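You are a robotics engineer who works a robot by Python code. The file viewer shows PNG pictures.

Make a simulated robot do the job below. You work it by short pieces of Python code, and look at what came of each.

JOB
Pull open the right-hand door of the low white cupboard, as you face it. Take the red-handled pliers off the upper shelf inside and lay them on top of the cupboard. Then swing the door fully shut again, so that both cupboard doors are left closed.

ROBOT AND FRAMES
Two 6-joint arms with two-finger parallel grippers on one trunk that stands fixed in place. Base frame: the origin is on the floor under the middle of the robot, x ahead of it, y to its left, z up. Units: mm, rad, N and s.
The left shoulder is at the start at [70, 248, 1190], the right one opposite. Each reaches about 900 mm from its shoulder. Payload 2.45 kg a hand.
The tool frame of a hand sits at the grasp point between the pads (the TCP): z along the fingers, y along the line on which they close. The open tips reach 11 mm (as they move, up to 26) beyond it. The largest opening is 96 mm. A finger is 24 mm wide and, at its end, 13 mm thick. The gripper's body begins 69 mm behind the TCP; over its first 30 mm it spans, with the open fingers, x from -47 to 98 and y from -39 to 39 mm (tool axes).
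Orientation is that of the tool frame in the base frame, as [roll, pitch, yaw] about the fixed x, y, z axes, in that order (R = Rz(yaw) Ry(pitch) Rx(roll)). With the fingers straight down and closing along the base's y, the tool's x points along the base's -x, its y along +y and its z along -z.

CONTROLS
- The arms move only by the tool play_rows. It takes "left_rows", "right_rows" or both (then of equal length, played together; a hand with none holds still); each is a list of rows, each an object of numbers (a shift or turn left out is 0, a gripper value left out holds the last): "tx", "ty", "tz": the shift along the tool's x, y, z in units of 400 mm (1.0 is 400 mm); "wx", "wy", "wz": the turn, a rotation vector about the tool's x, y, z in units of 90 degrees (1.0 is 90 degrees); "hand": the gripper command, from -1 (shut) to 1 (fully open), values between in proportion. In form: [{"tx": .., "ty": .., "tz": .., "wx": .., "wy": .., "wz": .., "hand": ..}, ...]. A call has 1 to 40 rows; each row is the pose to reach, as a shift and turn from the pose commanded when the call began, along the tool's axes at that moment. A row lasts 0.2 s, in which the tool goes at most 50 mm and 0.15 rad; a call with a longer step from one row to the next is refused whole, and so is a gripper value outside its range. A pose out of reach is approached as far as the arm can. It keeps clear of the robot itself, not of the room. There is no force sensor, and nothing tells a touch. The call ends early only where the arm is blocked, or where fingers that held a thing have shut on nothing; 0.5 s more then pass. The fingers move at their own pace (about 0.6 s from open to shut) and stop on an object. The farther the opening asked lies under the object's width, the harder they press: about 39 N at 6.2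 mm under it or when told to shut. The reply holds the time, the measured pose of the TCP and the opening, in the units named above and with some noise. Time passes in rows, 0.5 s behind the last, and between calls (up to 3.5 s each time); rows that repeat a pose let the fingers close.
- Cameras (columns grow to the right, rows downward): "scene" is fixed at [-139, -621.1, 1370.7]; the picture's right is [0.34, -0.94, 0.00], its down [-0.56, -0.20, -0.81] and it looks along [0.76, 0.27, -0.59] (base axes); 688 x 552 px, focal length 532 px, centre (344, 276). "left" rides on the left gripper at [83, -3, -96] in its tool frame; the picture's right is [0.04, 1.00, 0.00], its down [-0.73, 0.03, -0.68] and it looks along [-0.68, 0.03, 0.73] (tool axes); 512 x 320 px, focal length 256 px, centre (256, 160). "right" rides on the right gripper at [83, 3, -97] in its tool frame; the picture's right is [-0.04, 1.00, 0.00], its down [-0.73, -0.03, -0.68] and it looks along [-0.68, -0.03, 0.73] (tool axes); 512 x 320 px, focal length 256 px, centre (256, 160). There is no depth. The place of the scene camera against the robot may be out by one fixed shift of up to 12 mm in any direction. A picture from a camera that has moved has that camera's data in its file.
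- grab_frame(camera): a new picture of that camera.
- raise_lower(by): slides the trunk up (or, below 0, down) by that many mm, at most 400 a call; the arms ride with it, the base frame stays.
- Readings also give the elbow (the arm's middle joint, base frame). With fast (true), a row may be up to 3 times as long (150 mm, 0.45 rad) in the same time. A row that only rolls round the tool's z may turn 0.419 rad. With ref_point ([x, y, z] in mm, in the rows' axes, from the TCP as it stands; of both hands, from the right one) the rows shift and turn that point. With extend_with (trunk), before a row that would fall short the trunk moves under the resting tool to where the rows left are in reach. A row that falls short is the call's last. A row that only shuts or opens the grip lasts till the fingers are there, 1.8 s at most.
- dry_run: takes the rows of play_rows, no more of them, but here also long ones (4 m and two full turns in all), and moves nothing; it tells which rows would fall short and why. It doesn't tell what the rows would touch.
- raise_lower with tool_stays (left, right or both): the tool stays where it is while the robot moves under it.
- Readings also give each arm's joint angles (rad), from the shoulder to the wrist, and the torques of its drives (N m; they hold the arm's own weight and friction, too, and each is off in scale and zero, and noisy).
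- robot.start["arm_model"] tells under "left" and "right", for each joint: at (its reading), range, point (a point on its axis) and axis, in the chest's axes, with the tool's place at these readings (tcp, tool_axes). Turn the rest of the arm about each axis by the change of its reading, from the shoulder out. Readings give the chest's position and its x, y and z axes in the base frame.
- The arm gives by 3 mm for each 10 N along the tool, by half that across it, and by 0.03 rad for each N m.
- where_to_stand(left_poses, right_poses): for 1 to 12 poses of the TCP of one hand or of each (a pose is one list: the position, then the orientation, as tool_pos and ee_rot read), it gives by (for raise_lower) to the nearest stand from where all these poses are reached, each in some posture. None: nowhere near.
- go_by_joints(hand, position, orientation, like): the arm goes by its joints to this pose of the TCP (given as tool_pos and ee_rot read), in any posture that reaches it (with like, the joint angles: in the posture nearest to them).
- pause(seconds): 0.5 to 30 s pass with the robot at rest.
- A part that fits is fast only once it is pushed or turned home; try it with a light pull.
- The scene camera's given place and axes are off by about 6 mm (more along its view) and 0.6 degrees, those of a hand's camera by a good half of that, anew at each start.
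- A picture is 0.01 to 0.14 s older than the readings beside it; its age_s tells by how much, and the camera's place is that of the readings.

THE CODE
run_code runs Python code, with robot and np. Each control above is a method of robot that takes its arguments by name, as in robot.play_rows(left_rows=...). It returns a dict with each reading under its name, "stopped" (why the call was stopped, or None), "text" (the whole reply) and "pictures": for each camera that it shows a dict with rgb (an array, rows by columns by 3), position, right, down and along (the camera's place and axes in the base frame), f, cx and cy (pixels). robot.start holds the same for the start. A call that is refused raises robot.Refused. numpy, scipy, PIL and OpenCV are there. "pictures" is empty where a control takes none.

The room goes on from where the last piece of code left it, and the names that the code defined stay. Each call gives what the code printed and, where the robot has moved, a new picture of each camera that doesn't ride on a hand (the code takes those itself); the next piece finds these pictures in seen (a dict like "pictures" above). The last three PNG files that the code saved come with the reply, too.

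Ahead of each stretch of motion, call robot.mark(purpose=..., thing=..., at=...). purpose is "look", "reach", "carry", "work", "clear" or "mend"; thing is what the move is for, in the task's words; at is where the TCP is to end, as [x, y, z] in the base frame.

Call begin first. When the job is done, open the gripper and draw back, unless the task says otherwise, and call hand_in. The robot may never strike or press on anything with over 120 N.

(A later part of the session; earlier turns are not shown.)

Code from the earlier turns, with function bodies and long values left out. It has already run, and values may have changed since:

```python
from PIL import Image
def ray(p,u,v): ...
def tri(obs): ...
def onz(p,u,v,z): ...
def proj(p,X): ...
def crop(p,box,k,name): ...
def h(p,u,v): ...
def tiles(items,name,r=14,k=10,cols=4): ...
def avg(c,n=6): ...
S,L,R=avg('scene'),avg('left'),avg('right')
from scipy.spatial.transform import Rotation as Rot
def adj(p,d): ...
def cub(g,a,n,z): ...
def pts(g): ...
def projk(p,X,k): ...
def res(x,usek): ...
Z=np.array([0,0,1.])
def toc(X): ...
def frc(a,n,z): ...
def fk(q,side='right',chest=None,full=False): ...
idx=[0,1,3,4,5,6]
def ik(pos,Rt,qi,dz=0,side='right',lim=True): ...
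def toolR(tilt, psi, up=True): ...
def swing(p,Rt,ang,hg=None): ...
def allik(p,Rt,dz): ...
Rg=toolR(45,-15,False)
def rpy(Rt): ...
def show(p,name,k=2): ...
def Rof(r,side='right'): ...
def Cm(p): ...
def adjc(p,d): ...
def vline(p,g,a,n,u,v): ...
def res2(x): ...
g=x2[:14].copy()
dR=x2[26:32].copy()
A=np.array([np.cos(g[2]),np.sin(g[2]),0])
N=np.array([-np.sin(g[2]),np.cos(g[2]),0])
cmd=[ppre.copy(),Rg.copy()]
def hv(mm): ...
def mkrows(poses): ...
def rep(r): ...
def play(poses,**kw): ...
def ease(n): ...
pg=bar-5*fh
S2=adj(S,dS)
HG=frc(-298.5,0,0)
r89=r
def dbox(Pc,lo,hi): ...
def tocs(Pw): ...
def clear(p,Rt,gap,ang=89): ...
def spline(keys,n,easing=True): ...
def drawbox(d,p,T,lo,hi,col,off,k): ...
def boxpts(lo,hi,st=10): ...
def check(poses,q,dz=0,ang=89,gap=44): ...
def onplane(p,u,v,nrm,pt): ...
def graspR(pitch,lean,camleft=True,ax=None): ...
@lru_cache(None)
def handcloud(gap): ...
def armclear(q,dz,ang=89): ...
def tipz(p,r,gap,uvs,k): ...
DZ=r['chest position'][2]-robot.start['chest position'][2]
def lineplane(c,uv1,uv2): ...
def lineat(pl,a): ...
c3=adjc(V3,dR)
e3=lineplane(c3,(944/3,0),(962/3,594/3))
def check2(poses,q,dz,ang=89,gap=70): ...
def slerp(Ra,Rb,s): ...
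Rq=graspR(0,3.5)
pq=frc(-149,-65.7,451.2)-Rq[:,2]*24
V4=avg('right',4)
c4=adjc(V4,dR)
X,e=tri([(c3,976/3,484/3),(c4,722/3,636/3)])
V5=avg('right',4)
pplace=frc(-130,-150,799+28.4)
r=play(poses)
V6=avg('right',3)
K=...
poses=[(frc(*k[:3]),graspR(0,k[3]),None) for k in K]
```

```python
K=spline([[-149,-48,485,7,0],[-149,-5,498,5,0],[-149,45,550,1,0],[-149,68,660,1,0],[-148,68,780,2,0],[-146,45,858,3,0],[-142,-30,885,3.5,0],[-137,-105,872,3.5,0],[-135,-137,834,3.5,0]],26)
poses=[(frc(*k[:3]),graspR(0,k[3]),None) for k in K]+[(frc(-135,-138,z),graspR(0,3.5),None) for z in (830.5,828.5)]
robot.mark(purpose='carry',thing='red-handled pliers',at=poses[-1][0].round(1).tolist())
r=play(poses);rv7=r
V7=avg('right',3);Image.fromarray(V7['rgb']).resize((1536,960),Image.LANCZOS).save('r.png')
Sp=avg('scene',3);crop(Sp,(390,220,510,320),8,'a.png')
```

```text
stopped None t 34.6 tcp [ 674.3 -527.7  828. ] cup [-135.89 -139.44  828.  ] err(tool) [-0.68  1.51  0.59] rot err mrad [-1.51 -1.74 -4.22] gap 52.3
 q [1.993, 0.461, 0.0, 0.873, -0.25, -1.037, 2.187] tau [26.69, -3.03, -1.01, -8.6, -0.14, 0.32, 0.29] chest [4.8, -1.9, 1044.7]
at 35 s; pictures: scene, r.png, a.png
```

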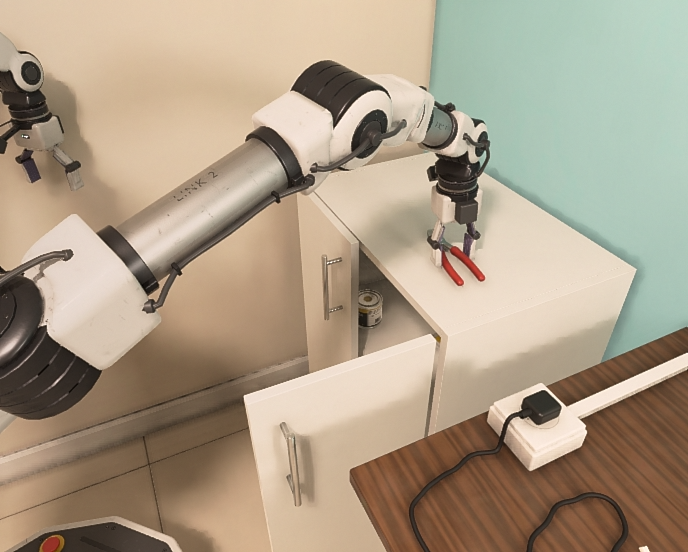

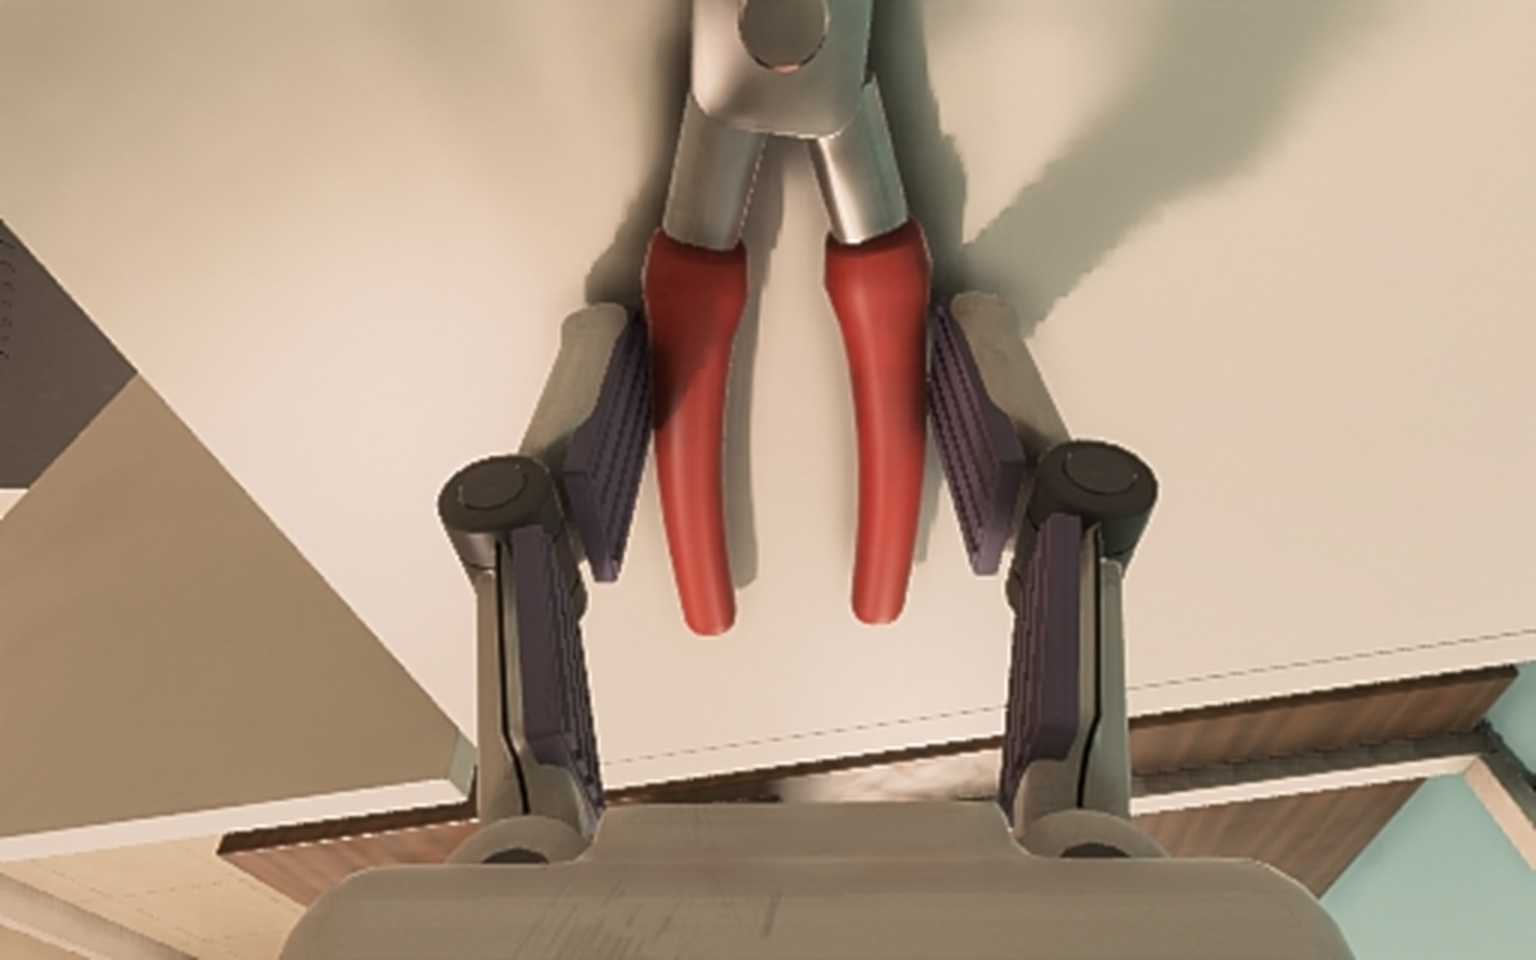

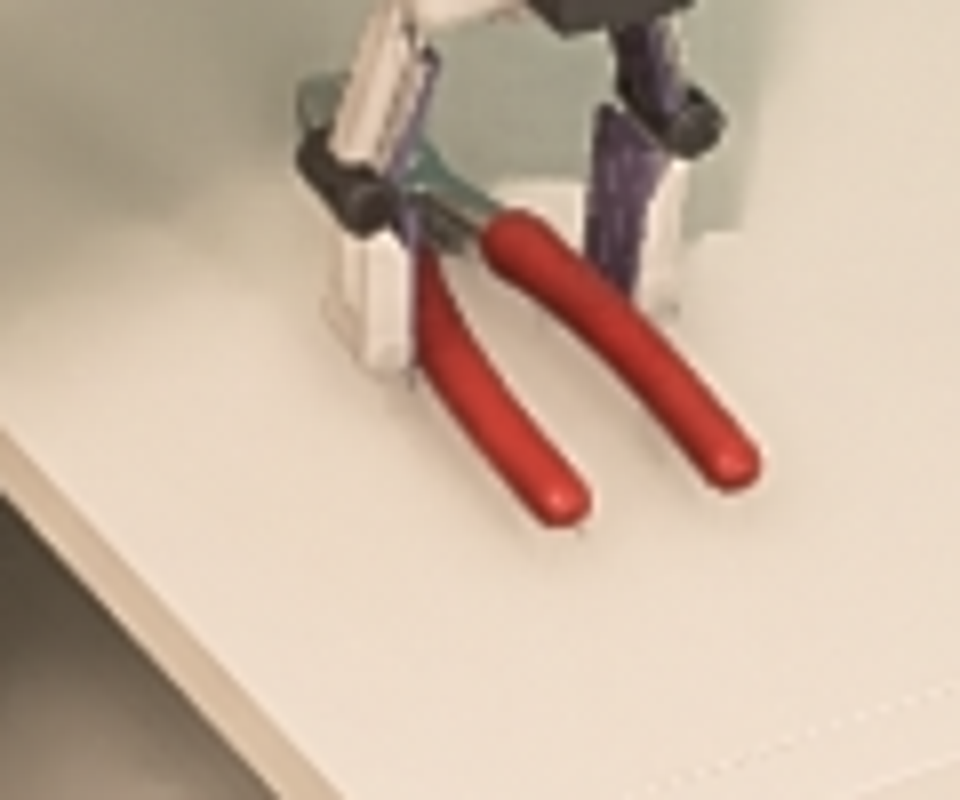

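```python
c7=adjc(V7,dR)
ef=lineplane(c7,(0,217/3),(460/3,735/3));es=lineplane(S2,(304.5,179.6),(447.8,336.2))
zt=lineat([ef,es],-150);print('top edge',zt,toc(onplane(c7,230/3,476/3,N,frc(0,-19.2,0))))
assert zt[2]>794
robot.mark(purpose='clear',thing='red-handled pliers',at=(cmd[0]+[0,0,145]).round(1).tolist())
r=play([(cmd[0],cmd[1],72)])
r=robot.raise_lower(by=145);cmd[0]=cmd[0]+[0,0,145];rep(r)
DZ=r['chest position'][2]-robot.start['chest position'][2]
Sq=avg('scene',5);crop(Sq,(230,380,350,520),8,'a.png');V8=avg('right',3);show(V8,'r.png')
for ang in (88,89,90):print(ang,[((proj(S2,swing(X,np.eye(3),ang)[0])-[230,380])*8).round() for X in (frc(-g[8],g[9],754),frc(-g[8],g[9],585),frc(-1.5,0,797.6))])
```

```text
top edge [-150.    -20.62  798.86] [-147.89  -19.2   797.39]
stopped None t 35.8 tcp [ 673.2 -525.6  827.9] cup [-135.18 -137.17  827.9 ] err(tool) [-0.3  -0.83  0.55] rot err mrad [-1.51 -1.74 -4.22] gap 72.4
 q [1.997, 0.463, 0.0, 0.88, -0.251, -1.033, 2.189] tau [26.1, -2.77, -1.21, -7.49, -0.26, 0.22, 0.25] chest [4.6, -1.7, 1044.7]
stopped None t 38.1 tcp [ 673.4 -528.2  972. ] cup [-136.88 -139.15  972.  ] err(tool) [-1.7   1.31  1.58] rot err mrad [ 1.49 -2.69 -5.28] gap 72.4
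 q [1.997, 0.463, 0.0, 0.88, -0.251, -1.033, 2.187] tau [25.86, -3.38, -0.68, -7.62, -0.26, 0.14, 0.28] chest [4.9, -1.5, 1189.2]
88 [array([470., 420.]), array([533., 966.]), array([126., 177.])]
89 [array([482., 438.]), array([544., 984.]), array([134., 199.])]
90 [array([495., 456.]), array([ 555., 1002.]), array([143., 221.])]
at 38 s; pictures: scene, a.png, r.png
```

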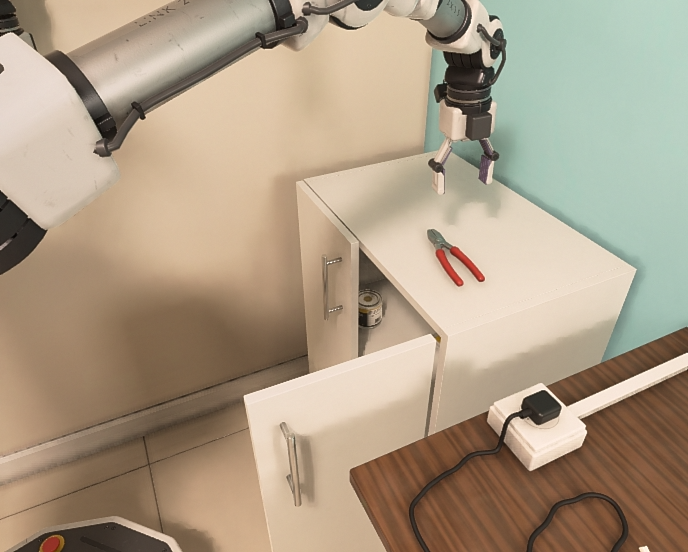

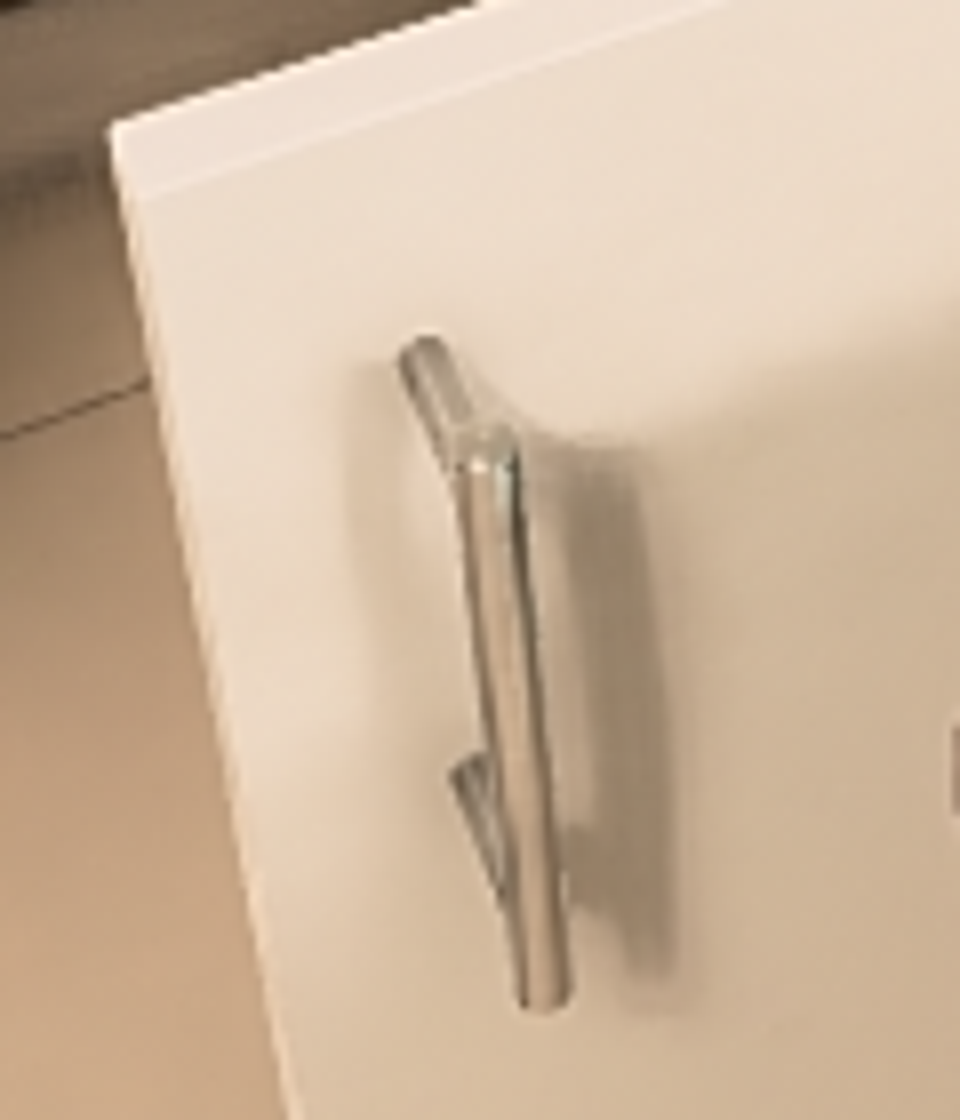

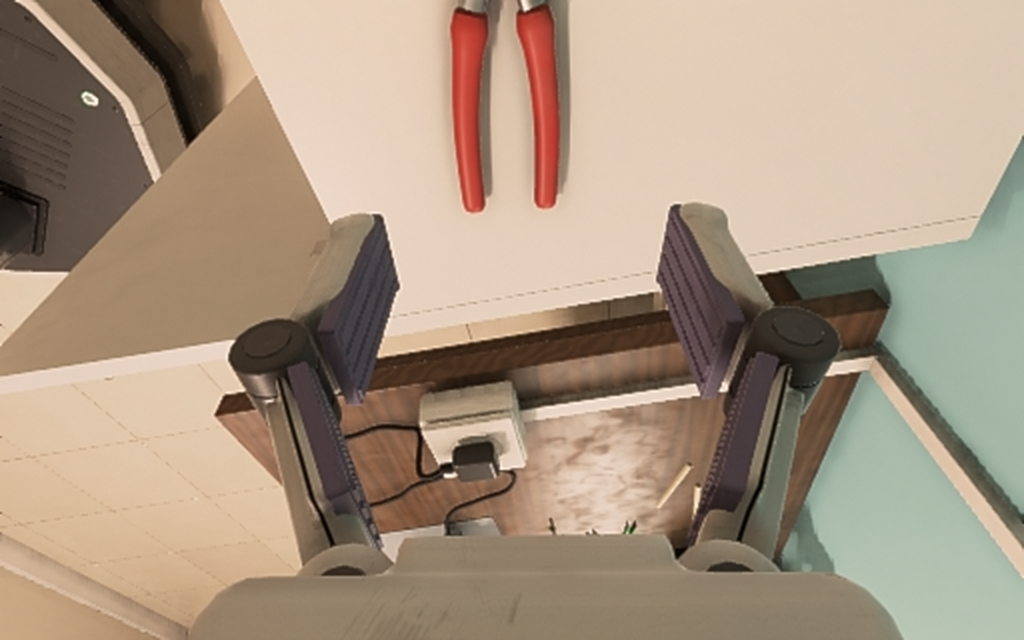

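```python
pg2,Rg2=swing(pg,Rg,89.2)
qa=np.array(r['right_joint angles']);ch=np.array(robot.start['chest position'])+[0,0,DZ]
for via in [(-410,274,760,45,74),(-395,255,800,45,78),(-385,240,820,42,82)]:
    pv,Rv=frc(*via[:3]),toolR(via[3],via[4],False)
    qv,e=ik(pv,Rv,r89['right_joint angles'],DZ);print(via,qv,e)
    for s in np.linspace(0.1,1,10):
        q=qa+(qv-qa)*s;p,Rt,ps=fk(q,chest=ch,full=True);cl=clear(p,Rt,72);print('  ',toc(p).round(),{k:cl[k] for k in('door','bar','table','top')},'elbow',toc(ps[3]).round())
```

```text
(-410, 274, 760, 45, 74) [ 1.5   1.57  0.    2.12 -1.51  0.81 -0.81] 0.12977369977980144
   [-209. -137.  902.] {'door': 133, 'bar': 366, 'table': 225, 'top': 79} elbow [-293.  126. 1277.]
   [-276. -122.  835.] {'door': 76, 'bar': 318, 'table': 121, 'top': 13} elbow [-331.  116. 1253.]
   [-334.  -91.  776.] {'door': 49, 'bar': 258, 'table': 33, 'top': -6} elbow [-370.  111. 1231.]
   [-381.  -47.  727.] {'door': 26, 'bar': 189, 'table': -20, 'top': 23} elbow [-409.  112. 1211.]
   [-415.    8.  689.] {'door': 55, 'bar': 141, 'table': -52, 'top': 74} elbow [-449.  119. 1193.]
   [-435.   70.  666.] {'door': 77, 'bar': 137, 'table': -74, 'top': 118} elbow [-489.  130. 1179.]
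   [-441.  133.  659.] {'door': 92, 'bar': 92, 'table': -86, 'top': 180} elbow [-528.  147. 1168.]
   [-435.  192.  670.] {'door': 94, 'bar': 58, 'table': -60, 'top': 229} elbow [-565.  168. 1161.]
   [-422.  243.  698.] {'door': 87, 'bar': 48, 'table': -17, 'top': 261} elbow [-600.  193. 1157.]
   [-405.  281.  741.] {'door': 78, 'bar': 57, 'table': 27, 'top': 269} elbow [-632.  222. 1159.]
(-395, 255, 800, 45, 78) [ 1.54  1.57  0.    2.15 -1.52  0.85 -0.85] 0.3004369944459733
   [-208. -137.  903.] {'door': 134, 'bar': 367, 'table': 226, 'top': 81} elbow [-294.  127. 1278.]
   [-274. -123.  838.] {'door': 78, 'bar': 320, 'table': 124, 'top': 15} elbow [-331.  116. 1256.]
   [-330.  -93.  780.] {'door': 53, 'bar': 260, 'table': 39, 'top': -9} elbow [-370.  112. 1235.]
   [-373.  -49.  731.] {'door': 23, 'bar': 190, 'table': -12, 'top': 14} elbow [-410.  113. 1215.]
   [-404.    5.  695.] {'door': 45, 'bar': 140, 'table': -42, 'top': 62} elbow [-449.  119. 1198.]
   [-420.   65.  673.] {'door': 63, 'bar': 131, 'table': -68, 'top': 105} elbow [-489.  130. 1183.]
   [-422.  128.  667.] {'door': 75, 'bar': 85, 'table': -73, 'top': 168} elbow [-527.  146. 1171.]
   [-414.  186.  680.] {'door': 73, 'bar': 43, 'table': -55, 'top': 210} elbow [-564.  167. 1163.]
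   [-398.  235.  711.] {'door': 65, 'bar': 24, 'table': -20, 'top': 238} elbow [-599.  192. 1159.]
   [-380.  272.  758.] {'door': 53, 'bar': 36, 'table': 23, 'top': 249} elbow [-631.  221. 1158.]
(-385, 240, 820, 42, 82) [ 1.59  1.57  0.    2.08 -1.73  0.85 -0.66] 0.3704729935234248
   [-210. -143.  909.] {'door': 140, 'bar': 373, 'table': 228, 'top': 85} elbow [-294.  127. 1279.]
   [-276. -135.  847.] {'door': 92, 'bar': 333, 'table': 127, 'top': 23} elbow [-332.  117. 1258.]
   [-331. -111.  792.] {'door': 60, 'bar': 276, 'table': 43, 'top': -6} elbow [-370.  112. 1238.]
   [-373.  -73.  744.] {'door': 25, 'bar': 211, 'table': -12, 'top': 9} elbow [-410.  113. 1220.]
   [-401.  -24.  707.] {'door': 42, 'bar': 163, 'table': -38, 'top': 50} elbow [-450.  119. 1203.]
   [-415.   34.  683.] {'door': 59, 'bar': 145, 'table': -58, 'top': 87} elbow [-489.  130. 1188.]
   [-415.   96.  676.] {'door': 67, 'bar': 107, 'table': -65, 'top': 142} elbow [-527.  146. 1176.]
   [-404.  157.  687.] {'door': 64, 'bar': 55, 'table': -51, 'top': 185} elbow [-564.  166. 1167.]
   [-387.  211.  718.] {'door': 55, 'bar': 11, 'table': -26, 'top': 209} elbow [-598.  191. 1161.]
   [-368.  256.  767.] {'door': 42, 'bar': 28, 'table': 21, 'top': 229} elbow [-630.  220. 1158.]
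at 38 s; pictures: none, as the robot has not moved
```

```python
for tilt in (90,100,80):
  for psi in (0,):
    print('tilt',tilt)
    for ang in [89,75,60,45,30,15,0]:
        p,Rt=swing(frc(-g[8],g[9],748),toolR(tilt,psi,False),ang)
        print('  ',ang,[q[idx] for q in allik(p,Rt,DZ) if q[1]<1.57])
```

```text
tilt 90
   89 [array([ 1.85,  0.88,  2.33, -2.76, -0.62,  1.2 ]), array([ 1.85,  0.88,  2.33,  0.38,  0.61, -1.94])]
   75 [array([ 1.82,  0.53,  2.29,  0.25,  0.52, -1.26])]
   60 [array([ 1.85,  0.29,  2.18,  0.23,  0.35, -0.75])]
   45 [array([ 1.86,  0.17,  2.  ,  0.33,  0.15, -0.48]), array([ 1.86,  0.17,  2.  , -2.82, -0.15,  2.66])]
   30 [array([ 1.85,  0.13,  1.78, -0.49, -0.08,  0.62]), array([ 1.85,  0.13,  1.78,  2.65,  0.08, -2.52])]
   15 [array([ 1.8 ,  0.14,  1.53, -0.12, -0.28,  0.5 ])]
   0 [array([ 1.72,  0.18,  1.23, -0.06, -0.49,  0.66])]
tilt 100
   89 [array([ 1.82,  0.66,  2.3 , -2.54, -0.6 ,  1.22]), array([ 1.82,  0.66,  2.3 ,  0.6 ,  0.6 , -1.92])]
   75 [array([ 1.83,  0.39,  2.23, -2.48, -0.38,  1.64]), array([ 1.83,  0.39,  2.23,  0.66,  0.38, -1.51])]
   60 [array([ 1.85,  0.22,  2.08, -2.08, -0.16,  1.63]), array([ 1.85,  0.22,  2.08,  1.06,  0.16, -1.51])]
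   45 [array([ 1.85,  0.15,  1.88, -0.42, -0.16,  0.29]), array([ 1.85,  0.15,  1.88,  2.72,  0.16, -2.85])]
   30 [array([ 1.82,  0.14,  1.64, -0.03, -0.35,  0.16])]
   15 [array([ 1.76,  0.17,  1.37,  0.06, -0.55,  0.31])]
   0 [array([ 1.66,  0.21,  1.05,  0.11, -0.76,  0.49])]
tilt 80
   89 [array([ 1.9 ,  1.14,  2.33,  0.24,  0.58, -2.07])]
   75 [array([ 1.8 ,  0.68,  2.33, -0.03,  0.65, -1.17])]
   60 [array([ 1.81,  0.36,  2.25, -0.03,  0.6 , -0.6 ])]
   45 [array([ 1.85,  0.19,  2.1 ,  0.04,  0.43, -0.22])]
   30 [array([ 1.85,  0.11,  1.9 ,  0.26,  0.23, -0.11])]
   15 [array([ 1.82,  0.11,  1.65, -1.47, -0.1 ,  1.88]), array([ 1.82,  0.11,  1.65,  1.67,  0.1 , -1.27])]
   0 [array([ 1.76,  0.14,  1.37, -0.5 , -0.28,  1.11]), array([ 1.76,  0.14,  1.37,  2.65,  0.28, -2.03])]
at 38 s; pictures: none, as the robot has not moved
```

```python
Rv0=graspR(0,0,ax=A)
def pushpose(ang,lean,off,rad=190,zt=774):
    Q=Rot.from_euler('z',ang,degrees=True);dA,dN=Q.apply(A),Q.apply(N)
    Rt=Rot.from_rotvec(-dN*np.radians(lean)).as_matrix()@Rv0
    tip=HG+dA*rad+dN*off+Z*zt
    return tip-26*Rt[:,2],Rt
ps0,Rs0=pushpose(89.2,30,36)
print(toc(ps0),tocs(np.array([ps0-207*Rs0[:,2]])))
cs=toc(ps0);c0=toc(cmd[0])
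K=spline([[*c0,0,0],[-235,10,930,0,0],[-315,130,872,0,0],[-335,168,826,0,0],[*cs,0,0]],13)
Rst=cmd[1].copy()
reach=[(frc(*k[:3]),slerp(Rst,Rs0,min(1,s)),0) for k,s in zip(K,np.r_[ease(11),1,1])]
push=[]
for s in ease(17):
    ang=89.2+(2.5-89.2)*s
    push.append((*pushpose(ang,30*min(1,ang/65),36+(14-36)*min(1,s*6)),None))
check(reach+push,qa,DZ,gap=0);print(robot.dry_run(right_rows=mkrows(reach+push))['text'])
```

```text
[-332.03  177.49  796.52] [[-333.47   74.    975.78]]
[-141. -129.  971.]  11 0.01 [ 2.    0.47  0.9  -0.25 -1.03  2.18] 0.0 {} {}
[-154. -109.  965.]  25 0.04 [ 2.06  0.5   1.02 -0.28 -0.99  2.19] 0.0 {} {}
[-175.  -79.  957.]  38 0.06 [ 2.13  0.55  1.19 -0.33 -0.94  2.2 ] 0.0 {} {}
[-197.  -46.  947.]  41 0.07 [ 2.19  0.61  1.33 -0.38 -0.92  2.21] 0.0 {} {}
[-220.  -13.  937.]  41 0.08 [ 2.23  0.67  1.44 -0.43 -0.92  2.21] 0.0 {} {}
[-242.   20.  927.]  41 0.08 [ 2.27  0.75  1.54 -0.48 -0.93  2.22] 0.0 {} {}
[-264.   52.  915.]  41 0.08 [ 2.3   0.82  1.62 -0.54 -0.95  2.23] 0.0 {} {}
[-285.   84.  901.]  41 0.07 [ 2.32  0.91  1.7  -0.61 -0.96  2.26] 0.0 {'door': 74} {}
[-305.  115.  883.]  41 0.06 [ 2.32  1.    1.78 -0.7  -0.96  2.29] 0.0 {'door': 56} {}
[-324.  144.  859.]  42 0.04 [ 2.3   1.08  1.84 -0.79 -0.94  2.33] 0.0 {'door': 36} {}
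[-335.  166.  830.]  38 0.01 [ 2.22  1.09  1.87 -0.82 -0.85  2.32] 0.0 {'door': 27} {}
[-334.  175.  807.]  24 0.00 [ 2.12  1.04  1.86 -0.75 -0.75  2.26] 0.0 {'door': 24, 'bar': 60, 'table': 73} {}
[-332.  177.  797.]  11 0.00 [ 2.07  1.    1.85 -0.7  -0.71  2.22] 0.0 {'door': 21, 'bar': 52, 'table': 71} {}
[-328.  178.  797.]   4 0.01 [ 2.07  0.99  1.85 -0.67 -0.7   2.21] 0.0 {'door': 17, 'bar': 51, 'table': 75} {}
[-317.  179.  797.]  11 0.02 [ 2.06  0.96  1.85 -0.61 -0.67  2.17] 0.0 {'door': 6, 'bar': 50} {}
[-299.  179.  797.]  18 0.03 [ 2.04  0.92  1.85 -0.5  -0.63  2.09] 0.0 {'door': -9, 'bar': 50} {}
[-276.  176.  797.]  23 0.05 [ 2.02  0.86  1.84 -0.35 -0.58  1.98] 0.0 {'door': -9, 'bar': 52} {}
[-254.  172.  797.]  22 0.05 [ 2.01  0.81  1.83 -0.2  -0.55  1.86] 0.0 {'door': 7, 'bar': 63} {}
[-235.  166.  797.]  21 0.06 [ 2.    0.78  1.82 -0.05 -0.51  1.74] 0.0 {'door': 26} {}
[-214.  158.  797.]  23 0.08 [ 2.01  0.74  1.85  0.03 -0.41  1.69] 0.0 {'door': 36} {}
[-193.  146.  798.]  24 0.08 [ 2.01  0.67  1.85  0.13 -0.33  1.64] 0.0 {'door': 47} {}
[-173.  132.  799.]  24 0.08 [ 2.01  0.61  1.84  0.21 -0.26  1.6 ] 0.0 {'door': 64} {}
[-156.  115.  799.]  24 0.07 [ 2.    0.54  1.81  0.23 -0.22  1.64] 0.0 {} {}
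[-141.   97.  799.]  23 0.07 [ 1.99  0.48  1.76  0.14 -0.21  1.78] 0.0 {} {}
[-130.   78.  800.]  22 0.06 [ 1.97  0.43  1.7   0.01 -0.23  1.95] 0.0 {'top': 71} {}
[-121.   61.  800.]  20 0.05 [ 1.95  0.4   1.63 -0.1  -0.28  2.08] 0.0 {'top': 54} {}
[-116.   45.  800.]  16 0.04 [ 1.93  0.37  1.56 -0.17 -0.33  2.16] 0.0 {'top': 40} {}
[-112.   33.  800.]  13 0.03 [ 1.92  0.36  1.5  -0.2  -0.39  2.2 ] 0.0 {'top': 29} {}
[-110.   25.  800.]   8 0.02 [ 1.9   0.35  1.46 -0.21 -0.42  2.22] 0.0 {'top': 22} {}
[-110.   22.  800.]   3 0.01 [ 1.9   0.34  1.44 -0.21 -0.44  2.22] 0.0 {'top': 20} {}
every row is in reach
at 38 s; pictures: scene
```

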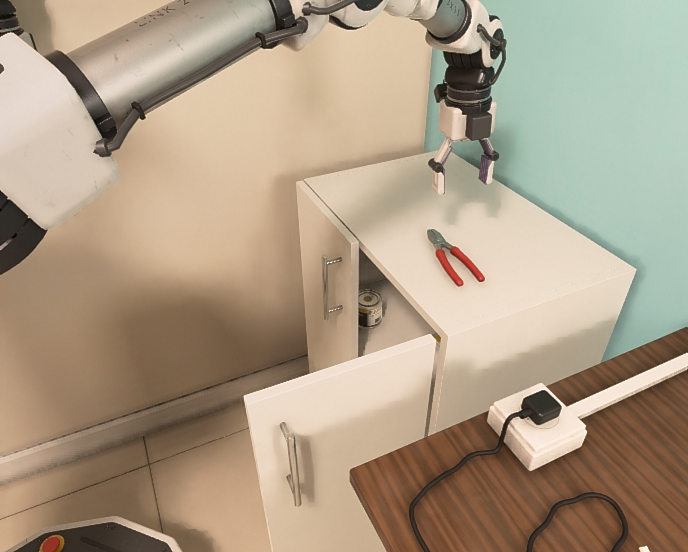

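```python
robot.mark(purpose='reach',thing='right-hand cupboard door',at=ps0.round(1).tolist())
r=play(reach)
V9=avg('right',2);show(V9,'r.png')
```

```text
stopped None t 41.4 tcp [ 309.3 -441.3  795.4] cup [-333.    179.68  795.4 ] err(tool) [-0.99 -1.35  2.06] rot err mrad [ 6.05 -0.03 -2.08] gap 0.0
 q [2.073, 1.011, 0.0, 1.868, -0.714, -0.7, 2.236] tau [14.68, -5.98, -1.04, -1.3, 0.08, -0.37, 0.22] chest [3.6, -0.9, 1190.5]
at 41 s; pictures: scene, r.png
```

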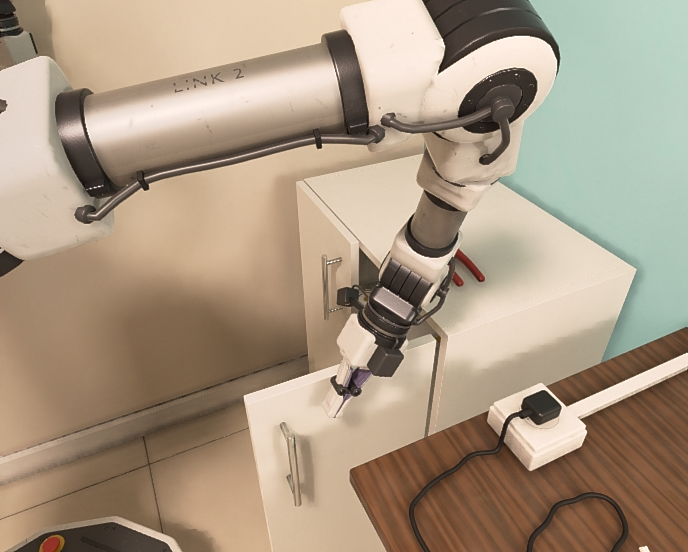

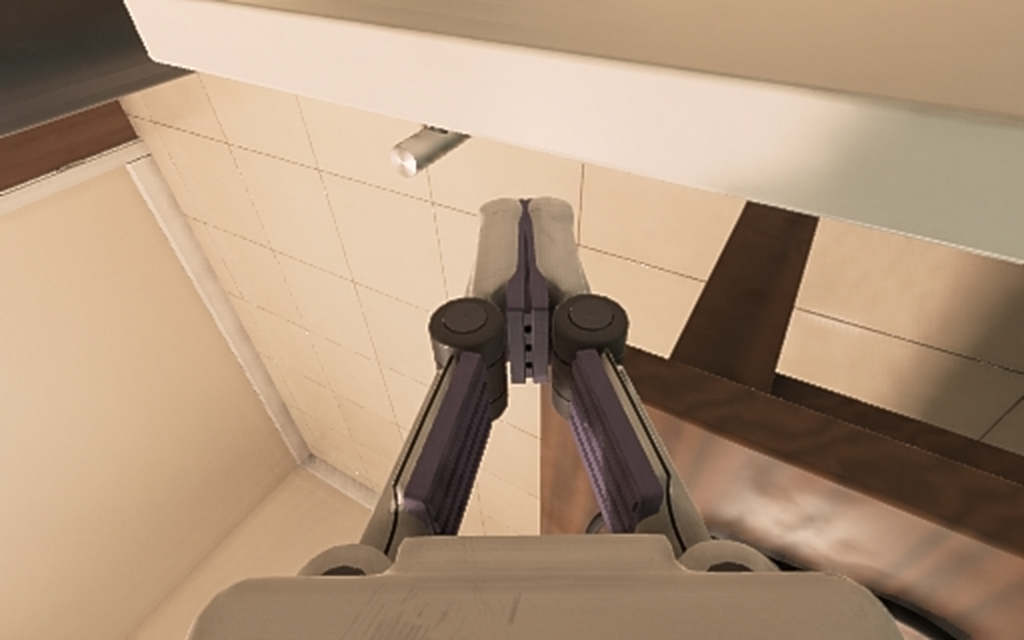

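```python
push=[]
for s in ease(21):
    ang=89.2*(1-s)
    push.append((*pushpose(ang,30*min(1,ang/65),36+(12.5-36)*min(1,s*4)),None))
d=robot.dry_run(right_rows=mkrows(push))['text'];print(d);assert 'every row' in d
robot.mark(purpose='work',thing='right-hand cupboard door (swing shut)',at=push[-1][0].round(1).tolist())
r=play(push)
V10=avg('right',3);show(V10,'r.png');Sc=avg('scene',5)
Image.fromarray(np.hstack([S['rgb'][225:355,310:390],Sc['rgb'][225:355,310:390]])).resize((160*8,130*8),Image.BICUBIC).save('a.png')
```

```text
every row is in reach
stopped None t 45.9 tcp [ 584.9 -402.1  799.9] cup [-110.35   12.6   799.9 ] err(tool) [-1.85 -0.1   0.1 ] rot err mrad [ 1.6   6.   -0.95] gap 0.0
 q [1.897, 0.344, 0.0, 1.421, -0.229, -0.466, 2.232] tau [24.25, -0.42, -1.04, -5.2, -0.22, 0.18, 0.21] chest [5.6, 0.1, 1189.9]
at 46 s; pictures: scene, r.png, a.png
```

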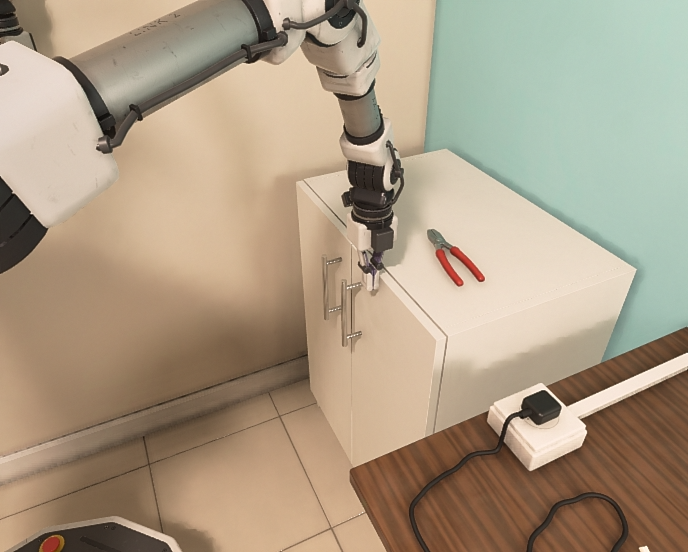

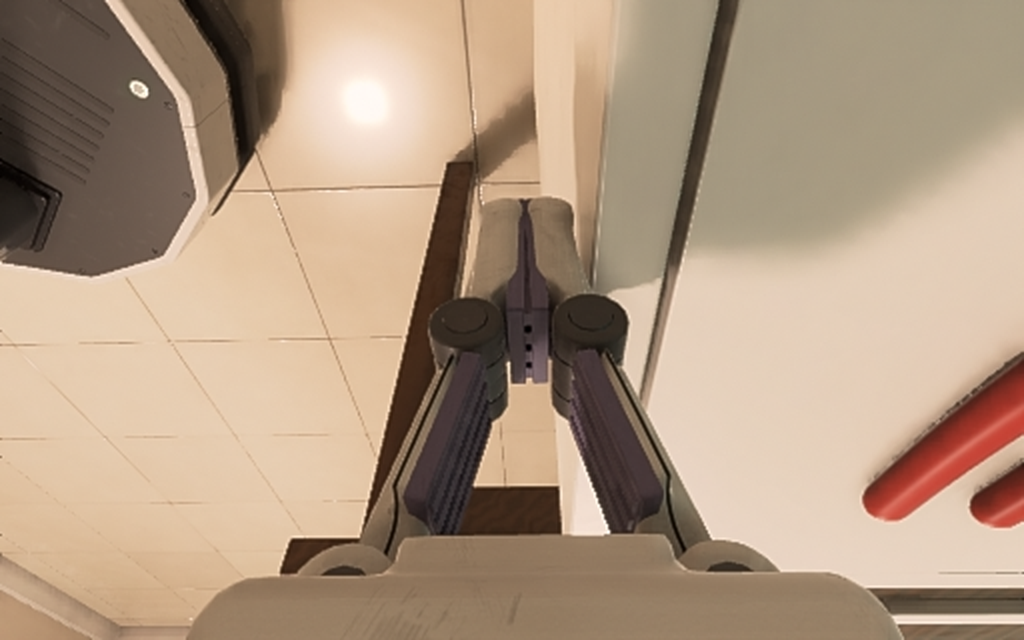

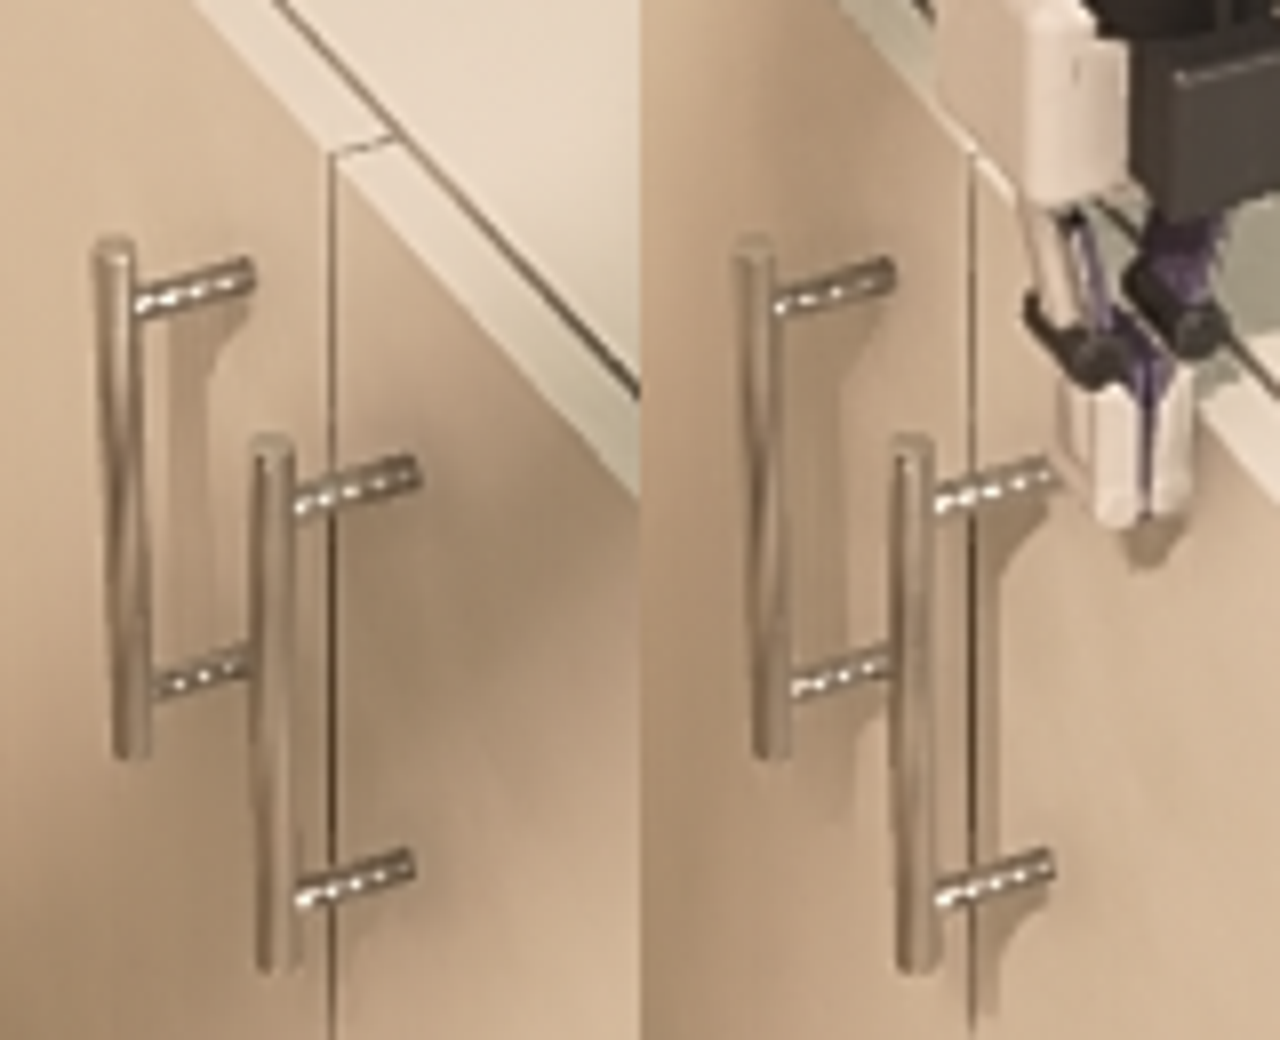

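```python
p0=cmd[0].copy();m=frc(-110,50,830);p1=frc(-115,60,950)
poses=[((1-s)**2*p0+2*s*(1-s)*m+s*s*p1,cmd[1].copy(),96 if s>.55 else None) for s in ease(8)]
robot.mark(purpose='clear',thing='right-hand cupboard door',at=p1.round(1).tolist())
r=play(poses)
Se=avg('scene',5)
Image.fromarray(np.hstack([S['rgb'][225:355,310:390],Se['rgb'][225:355,310:390]])).resize((160*8,130*8),Image.BICUBIC).save('a.png')
V11=avg('right',3);show(V11,'r.png')
```

```text
stopped None t 48.0 tcp [ 548.9 -371.   950.7] cup [-113.83   60.05  950.7 ] err(tool) [ 1.17 -0.05 -0.7 ] rot err mrad [ 1.58 -6.   -2.94] gap 95.8
 q [2.313, 0.354, 0.0, 1.749, -0.45, -0.578, 2.471] tau [21.01, -3.75, -0.92, -5.68, -0.02, 0.05, 0.21] chest [5.3, -0.0, 1189.9]
at 48 s; pictures: scene, a.png, r.png
```

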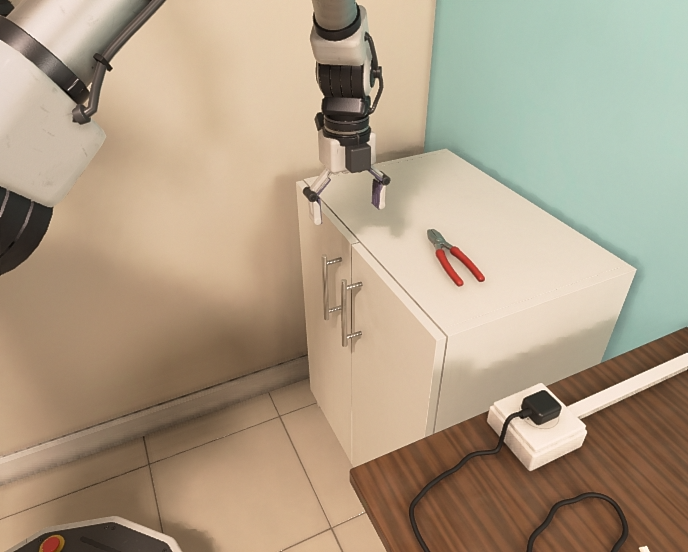

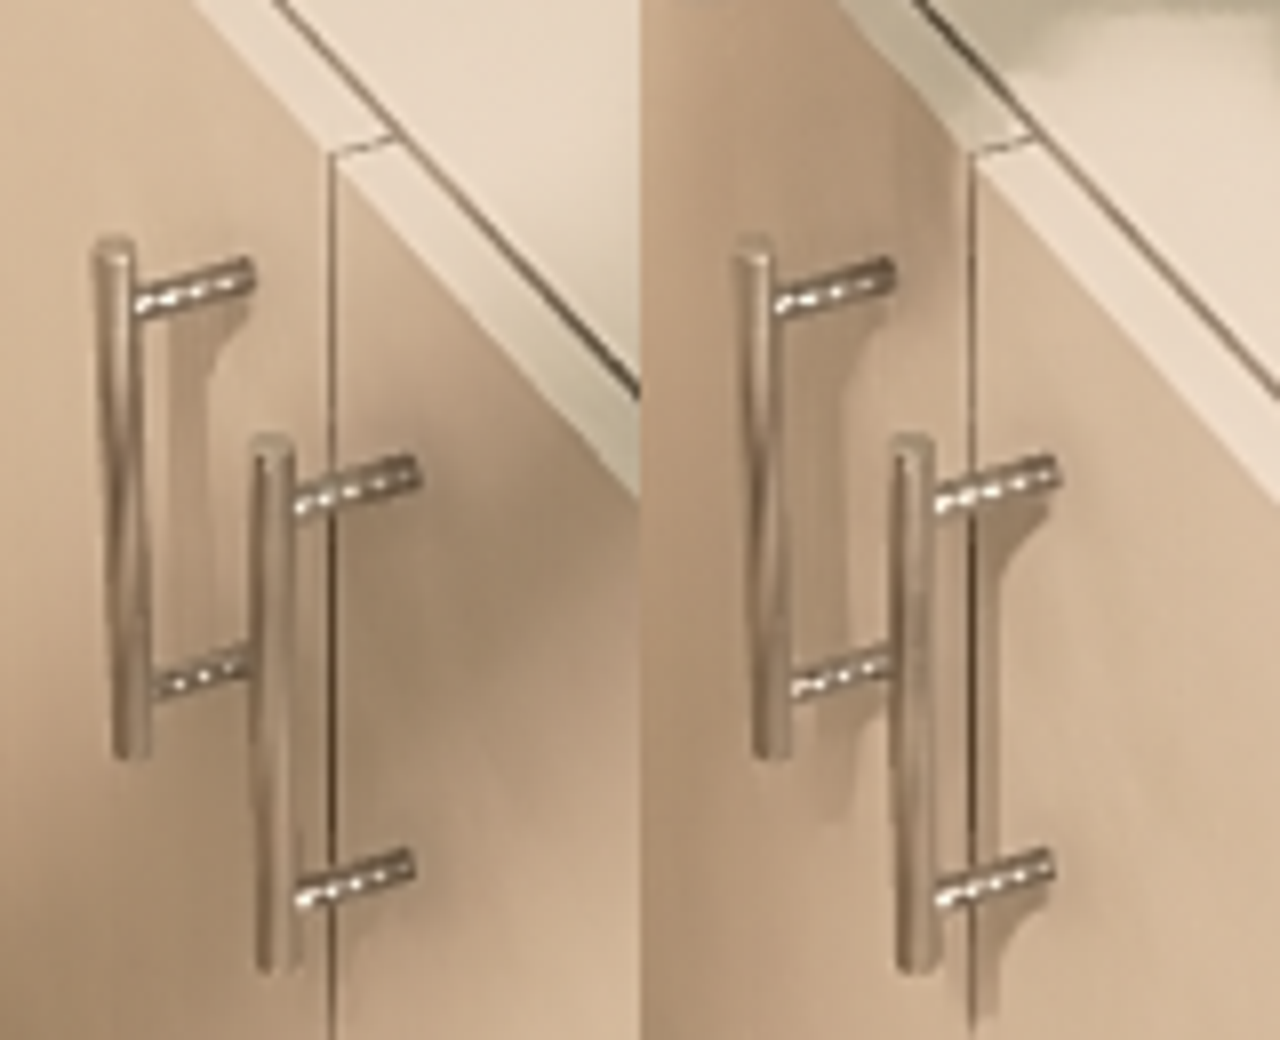

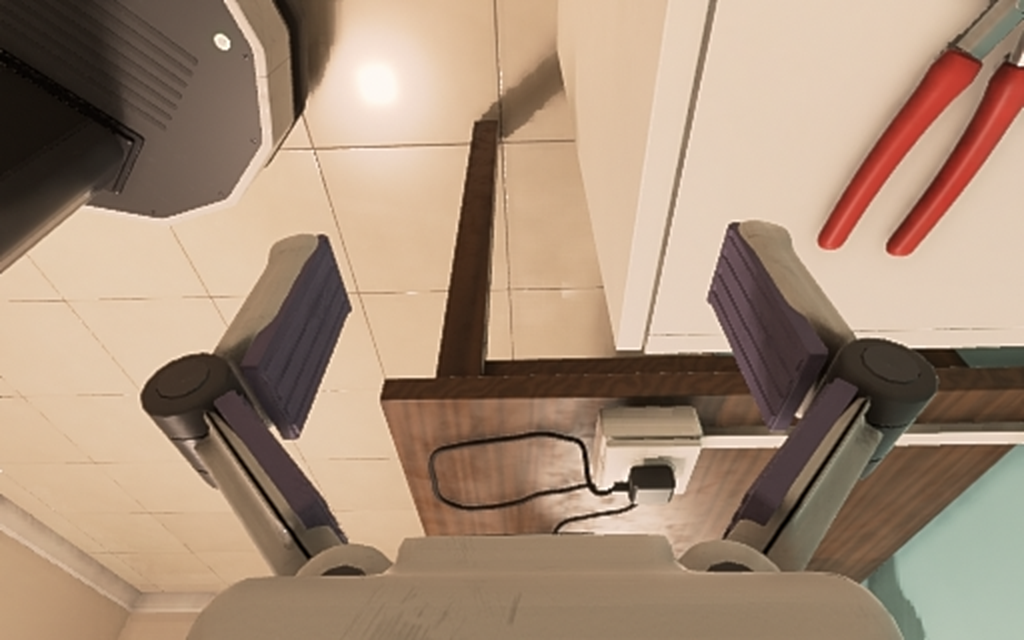

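Request:
hand_in()

```text
Handed in.
```

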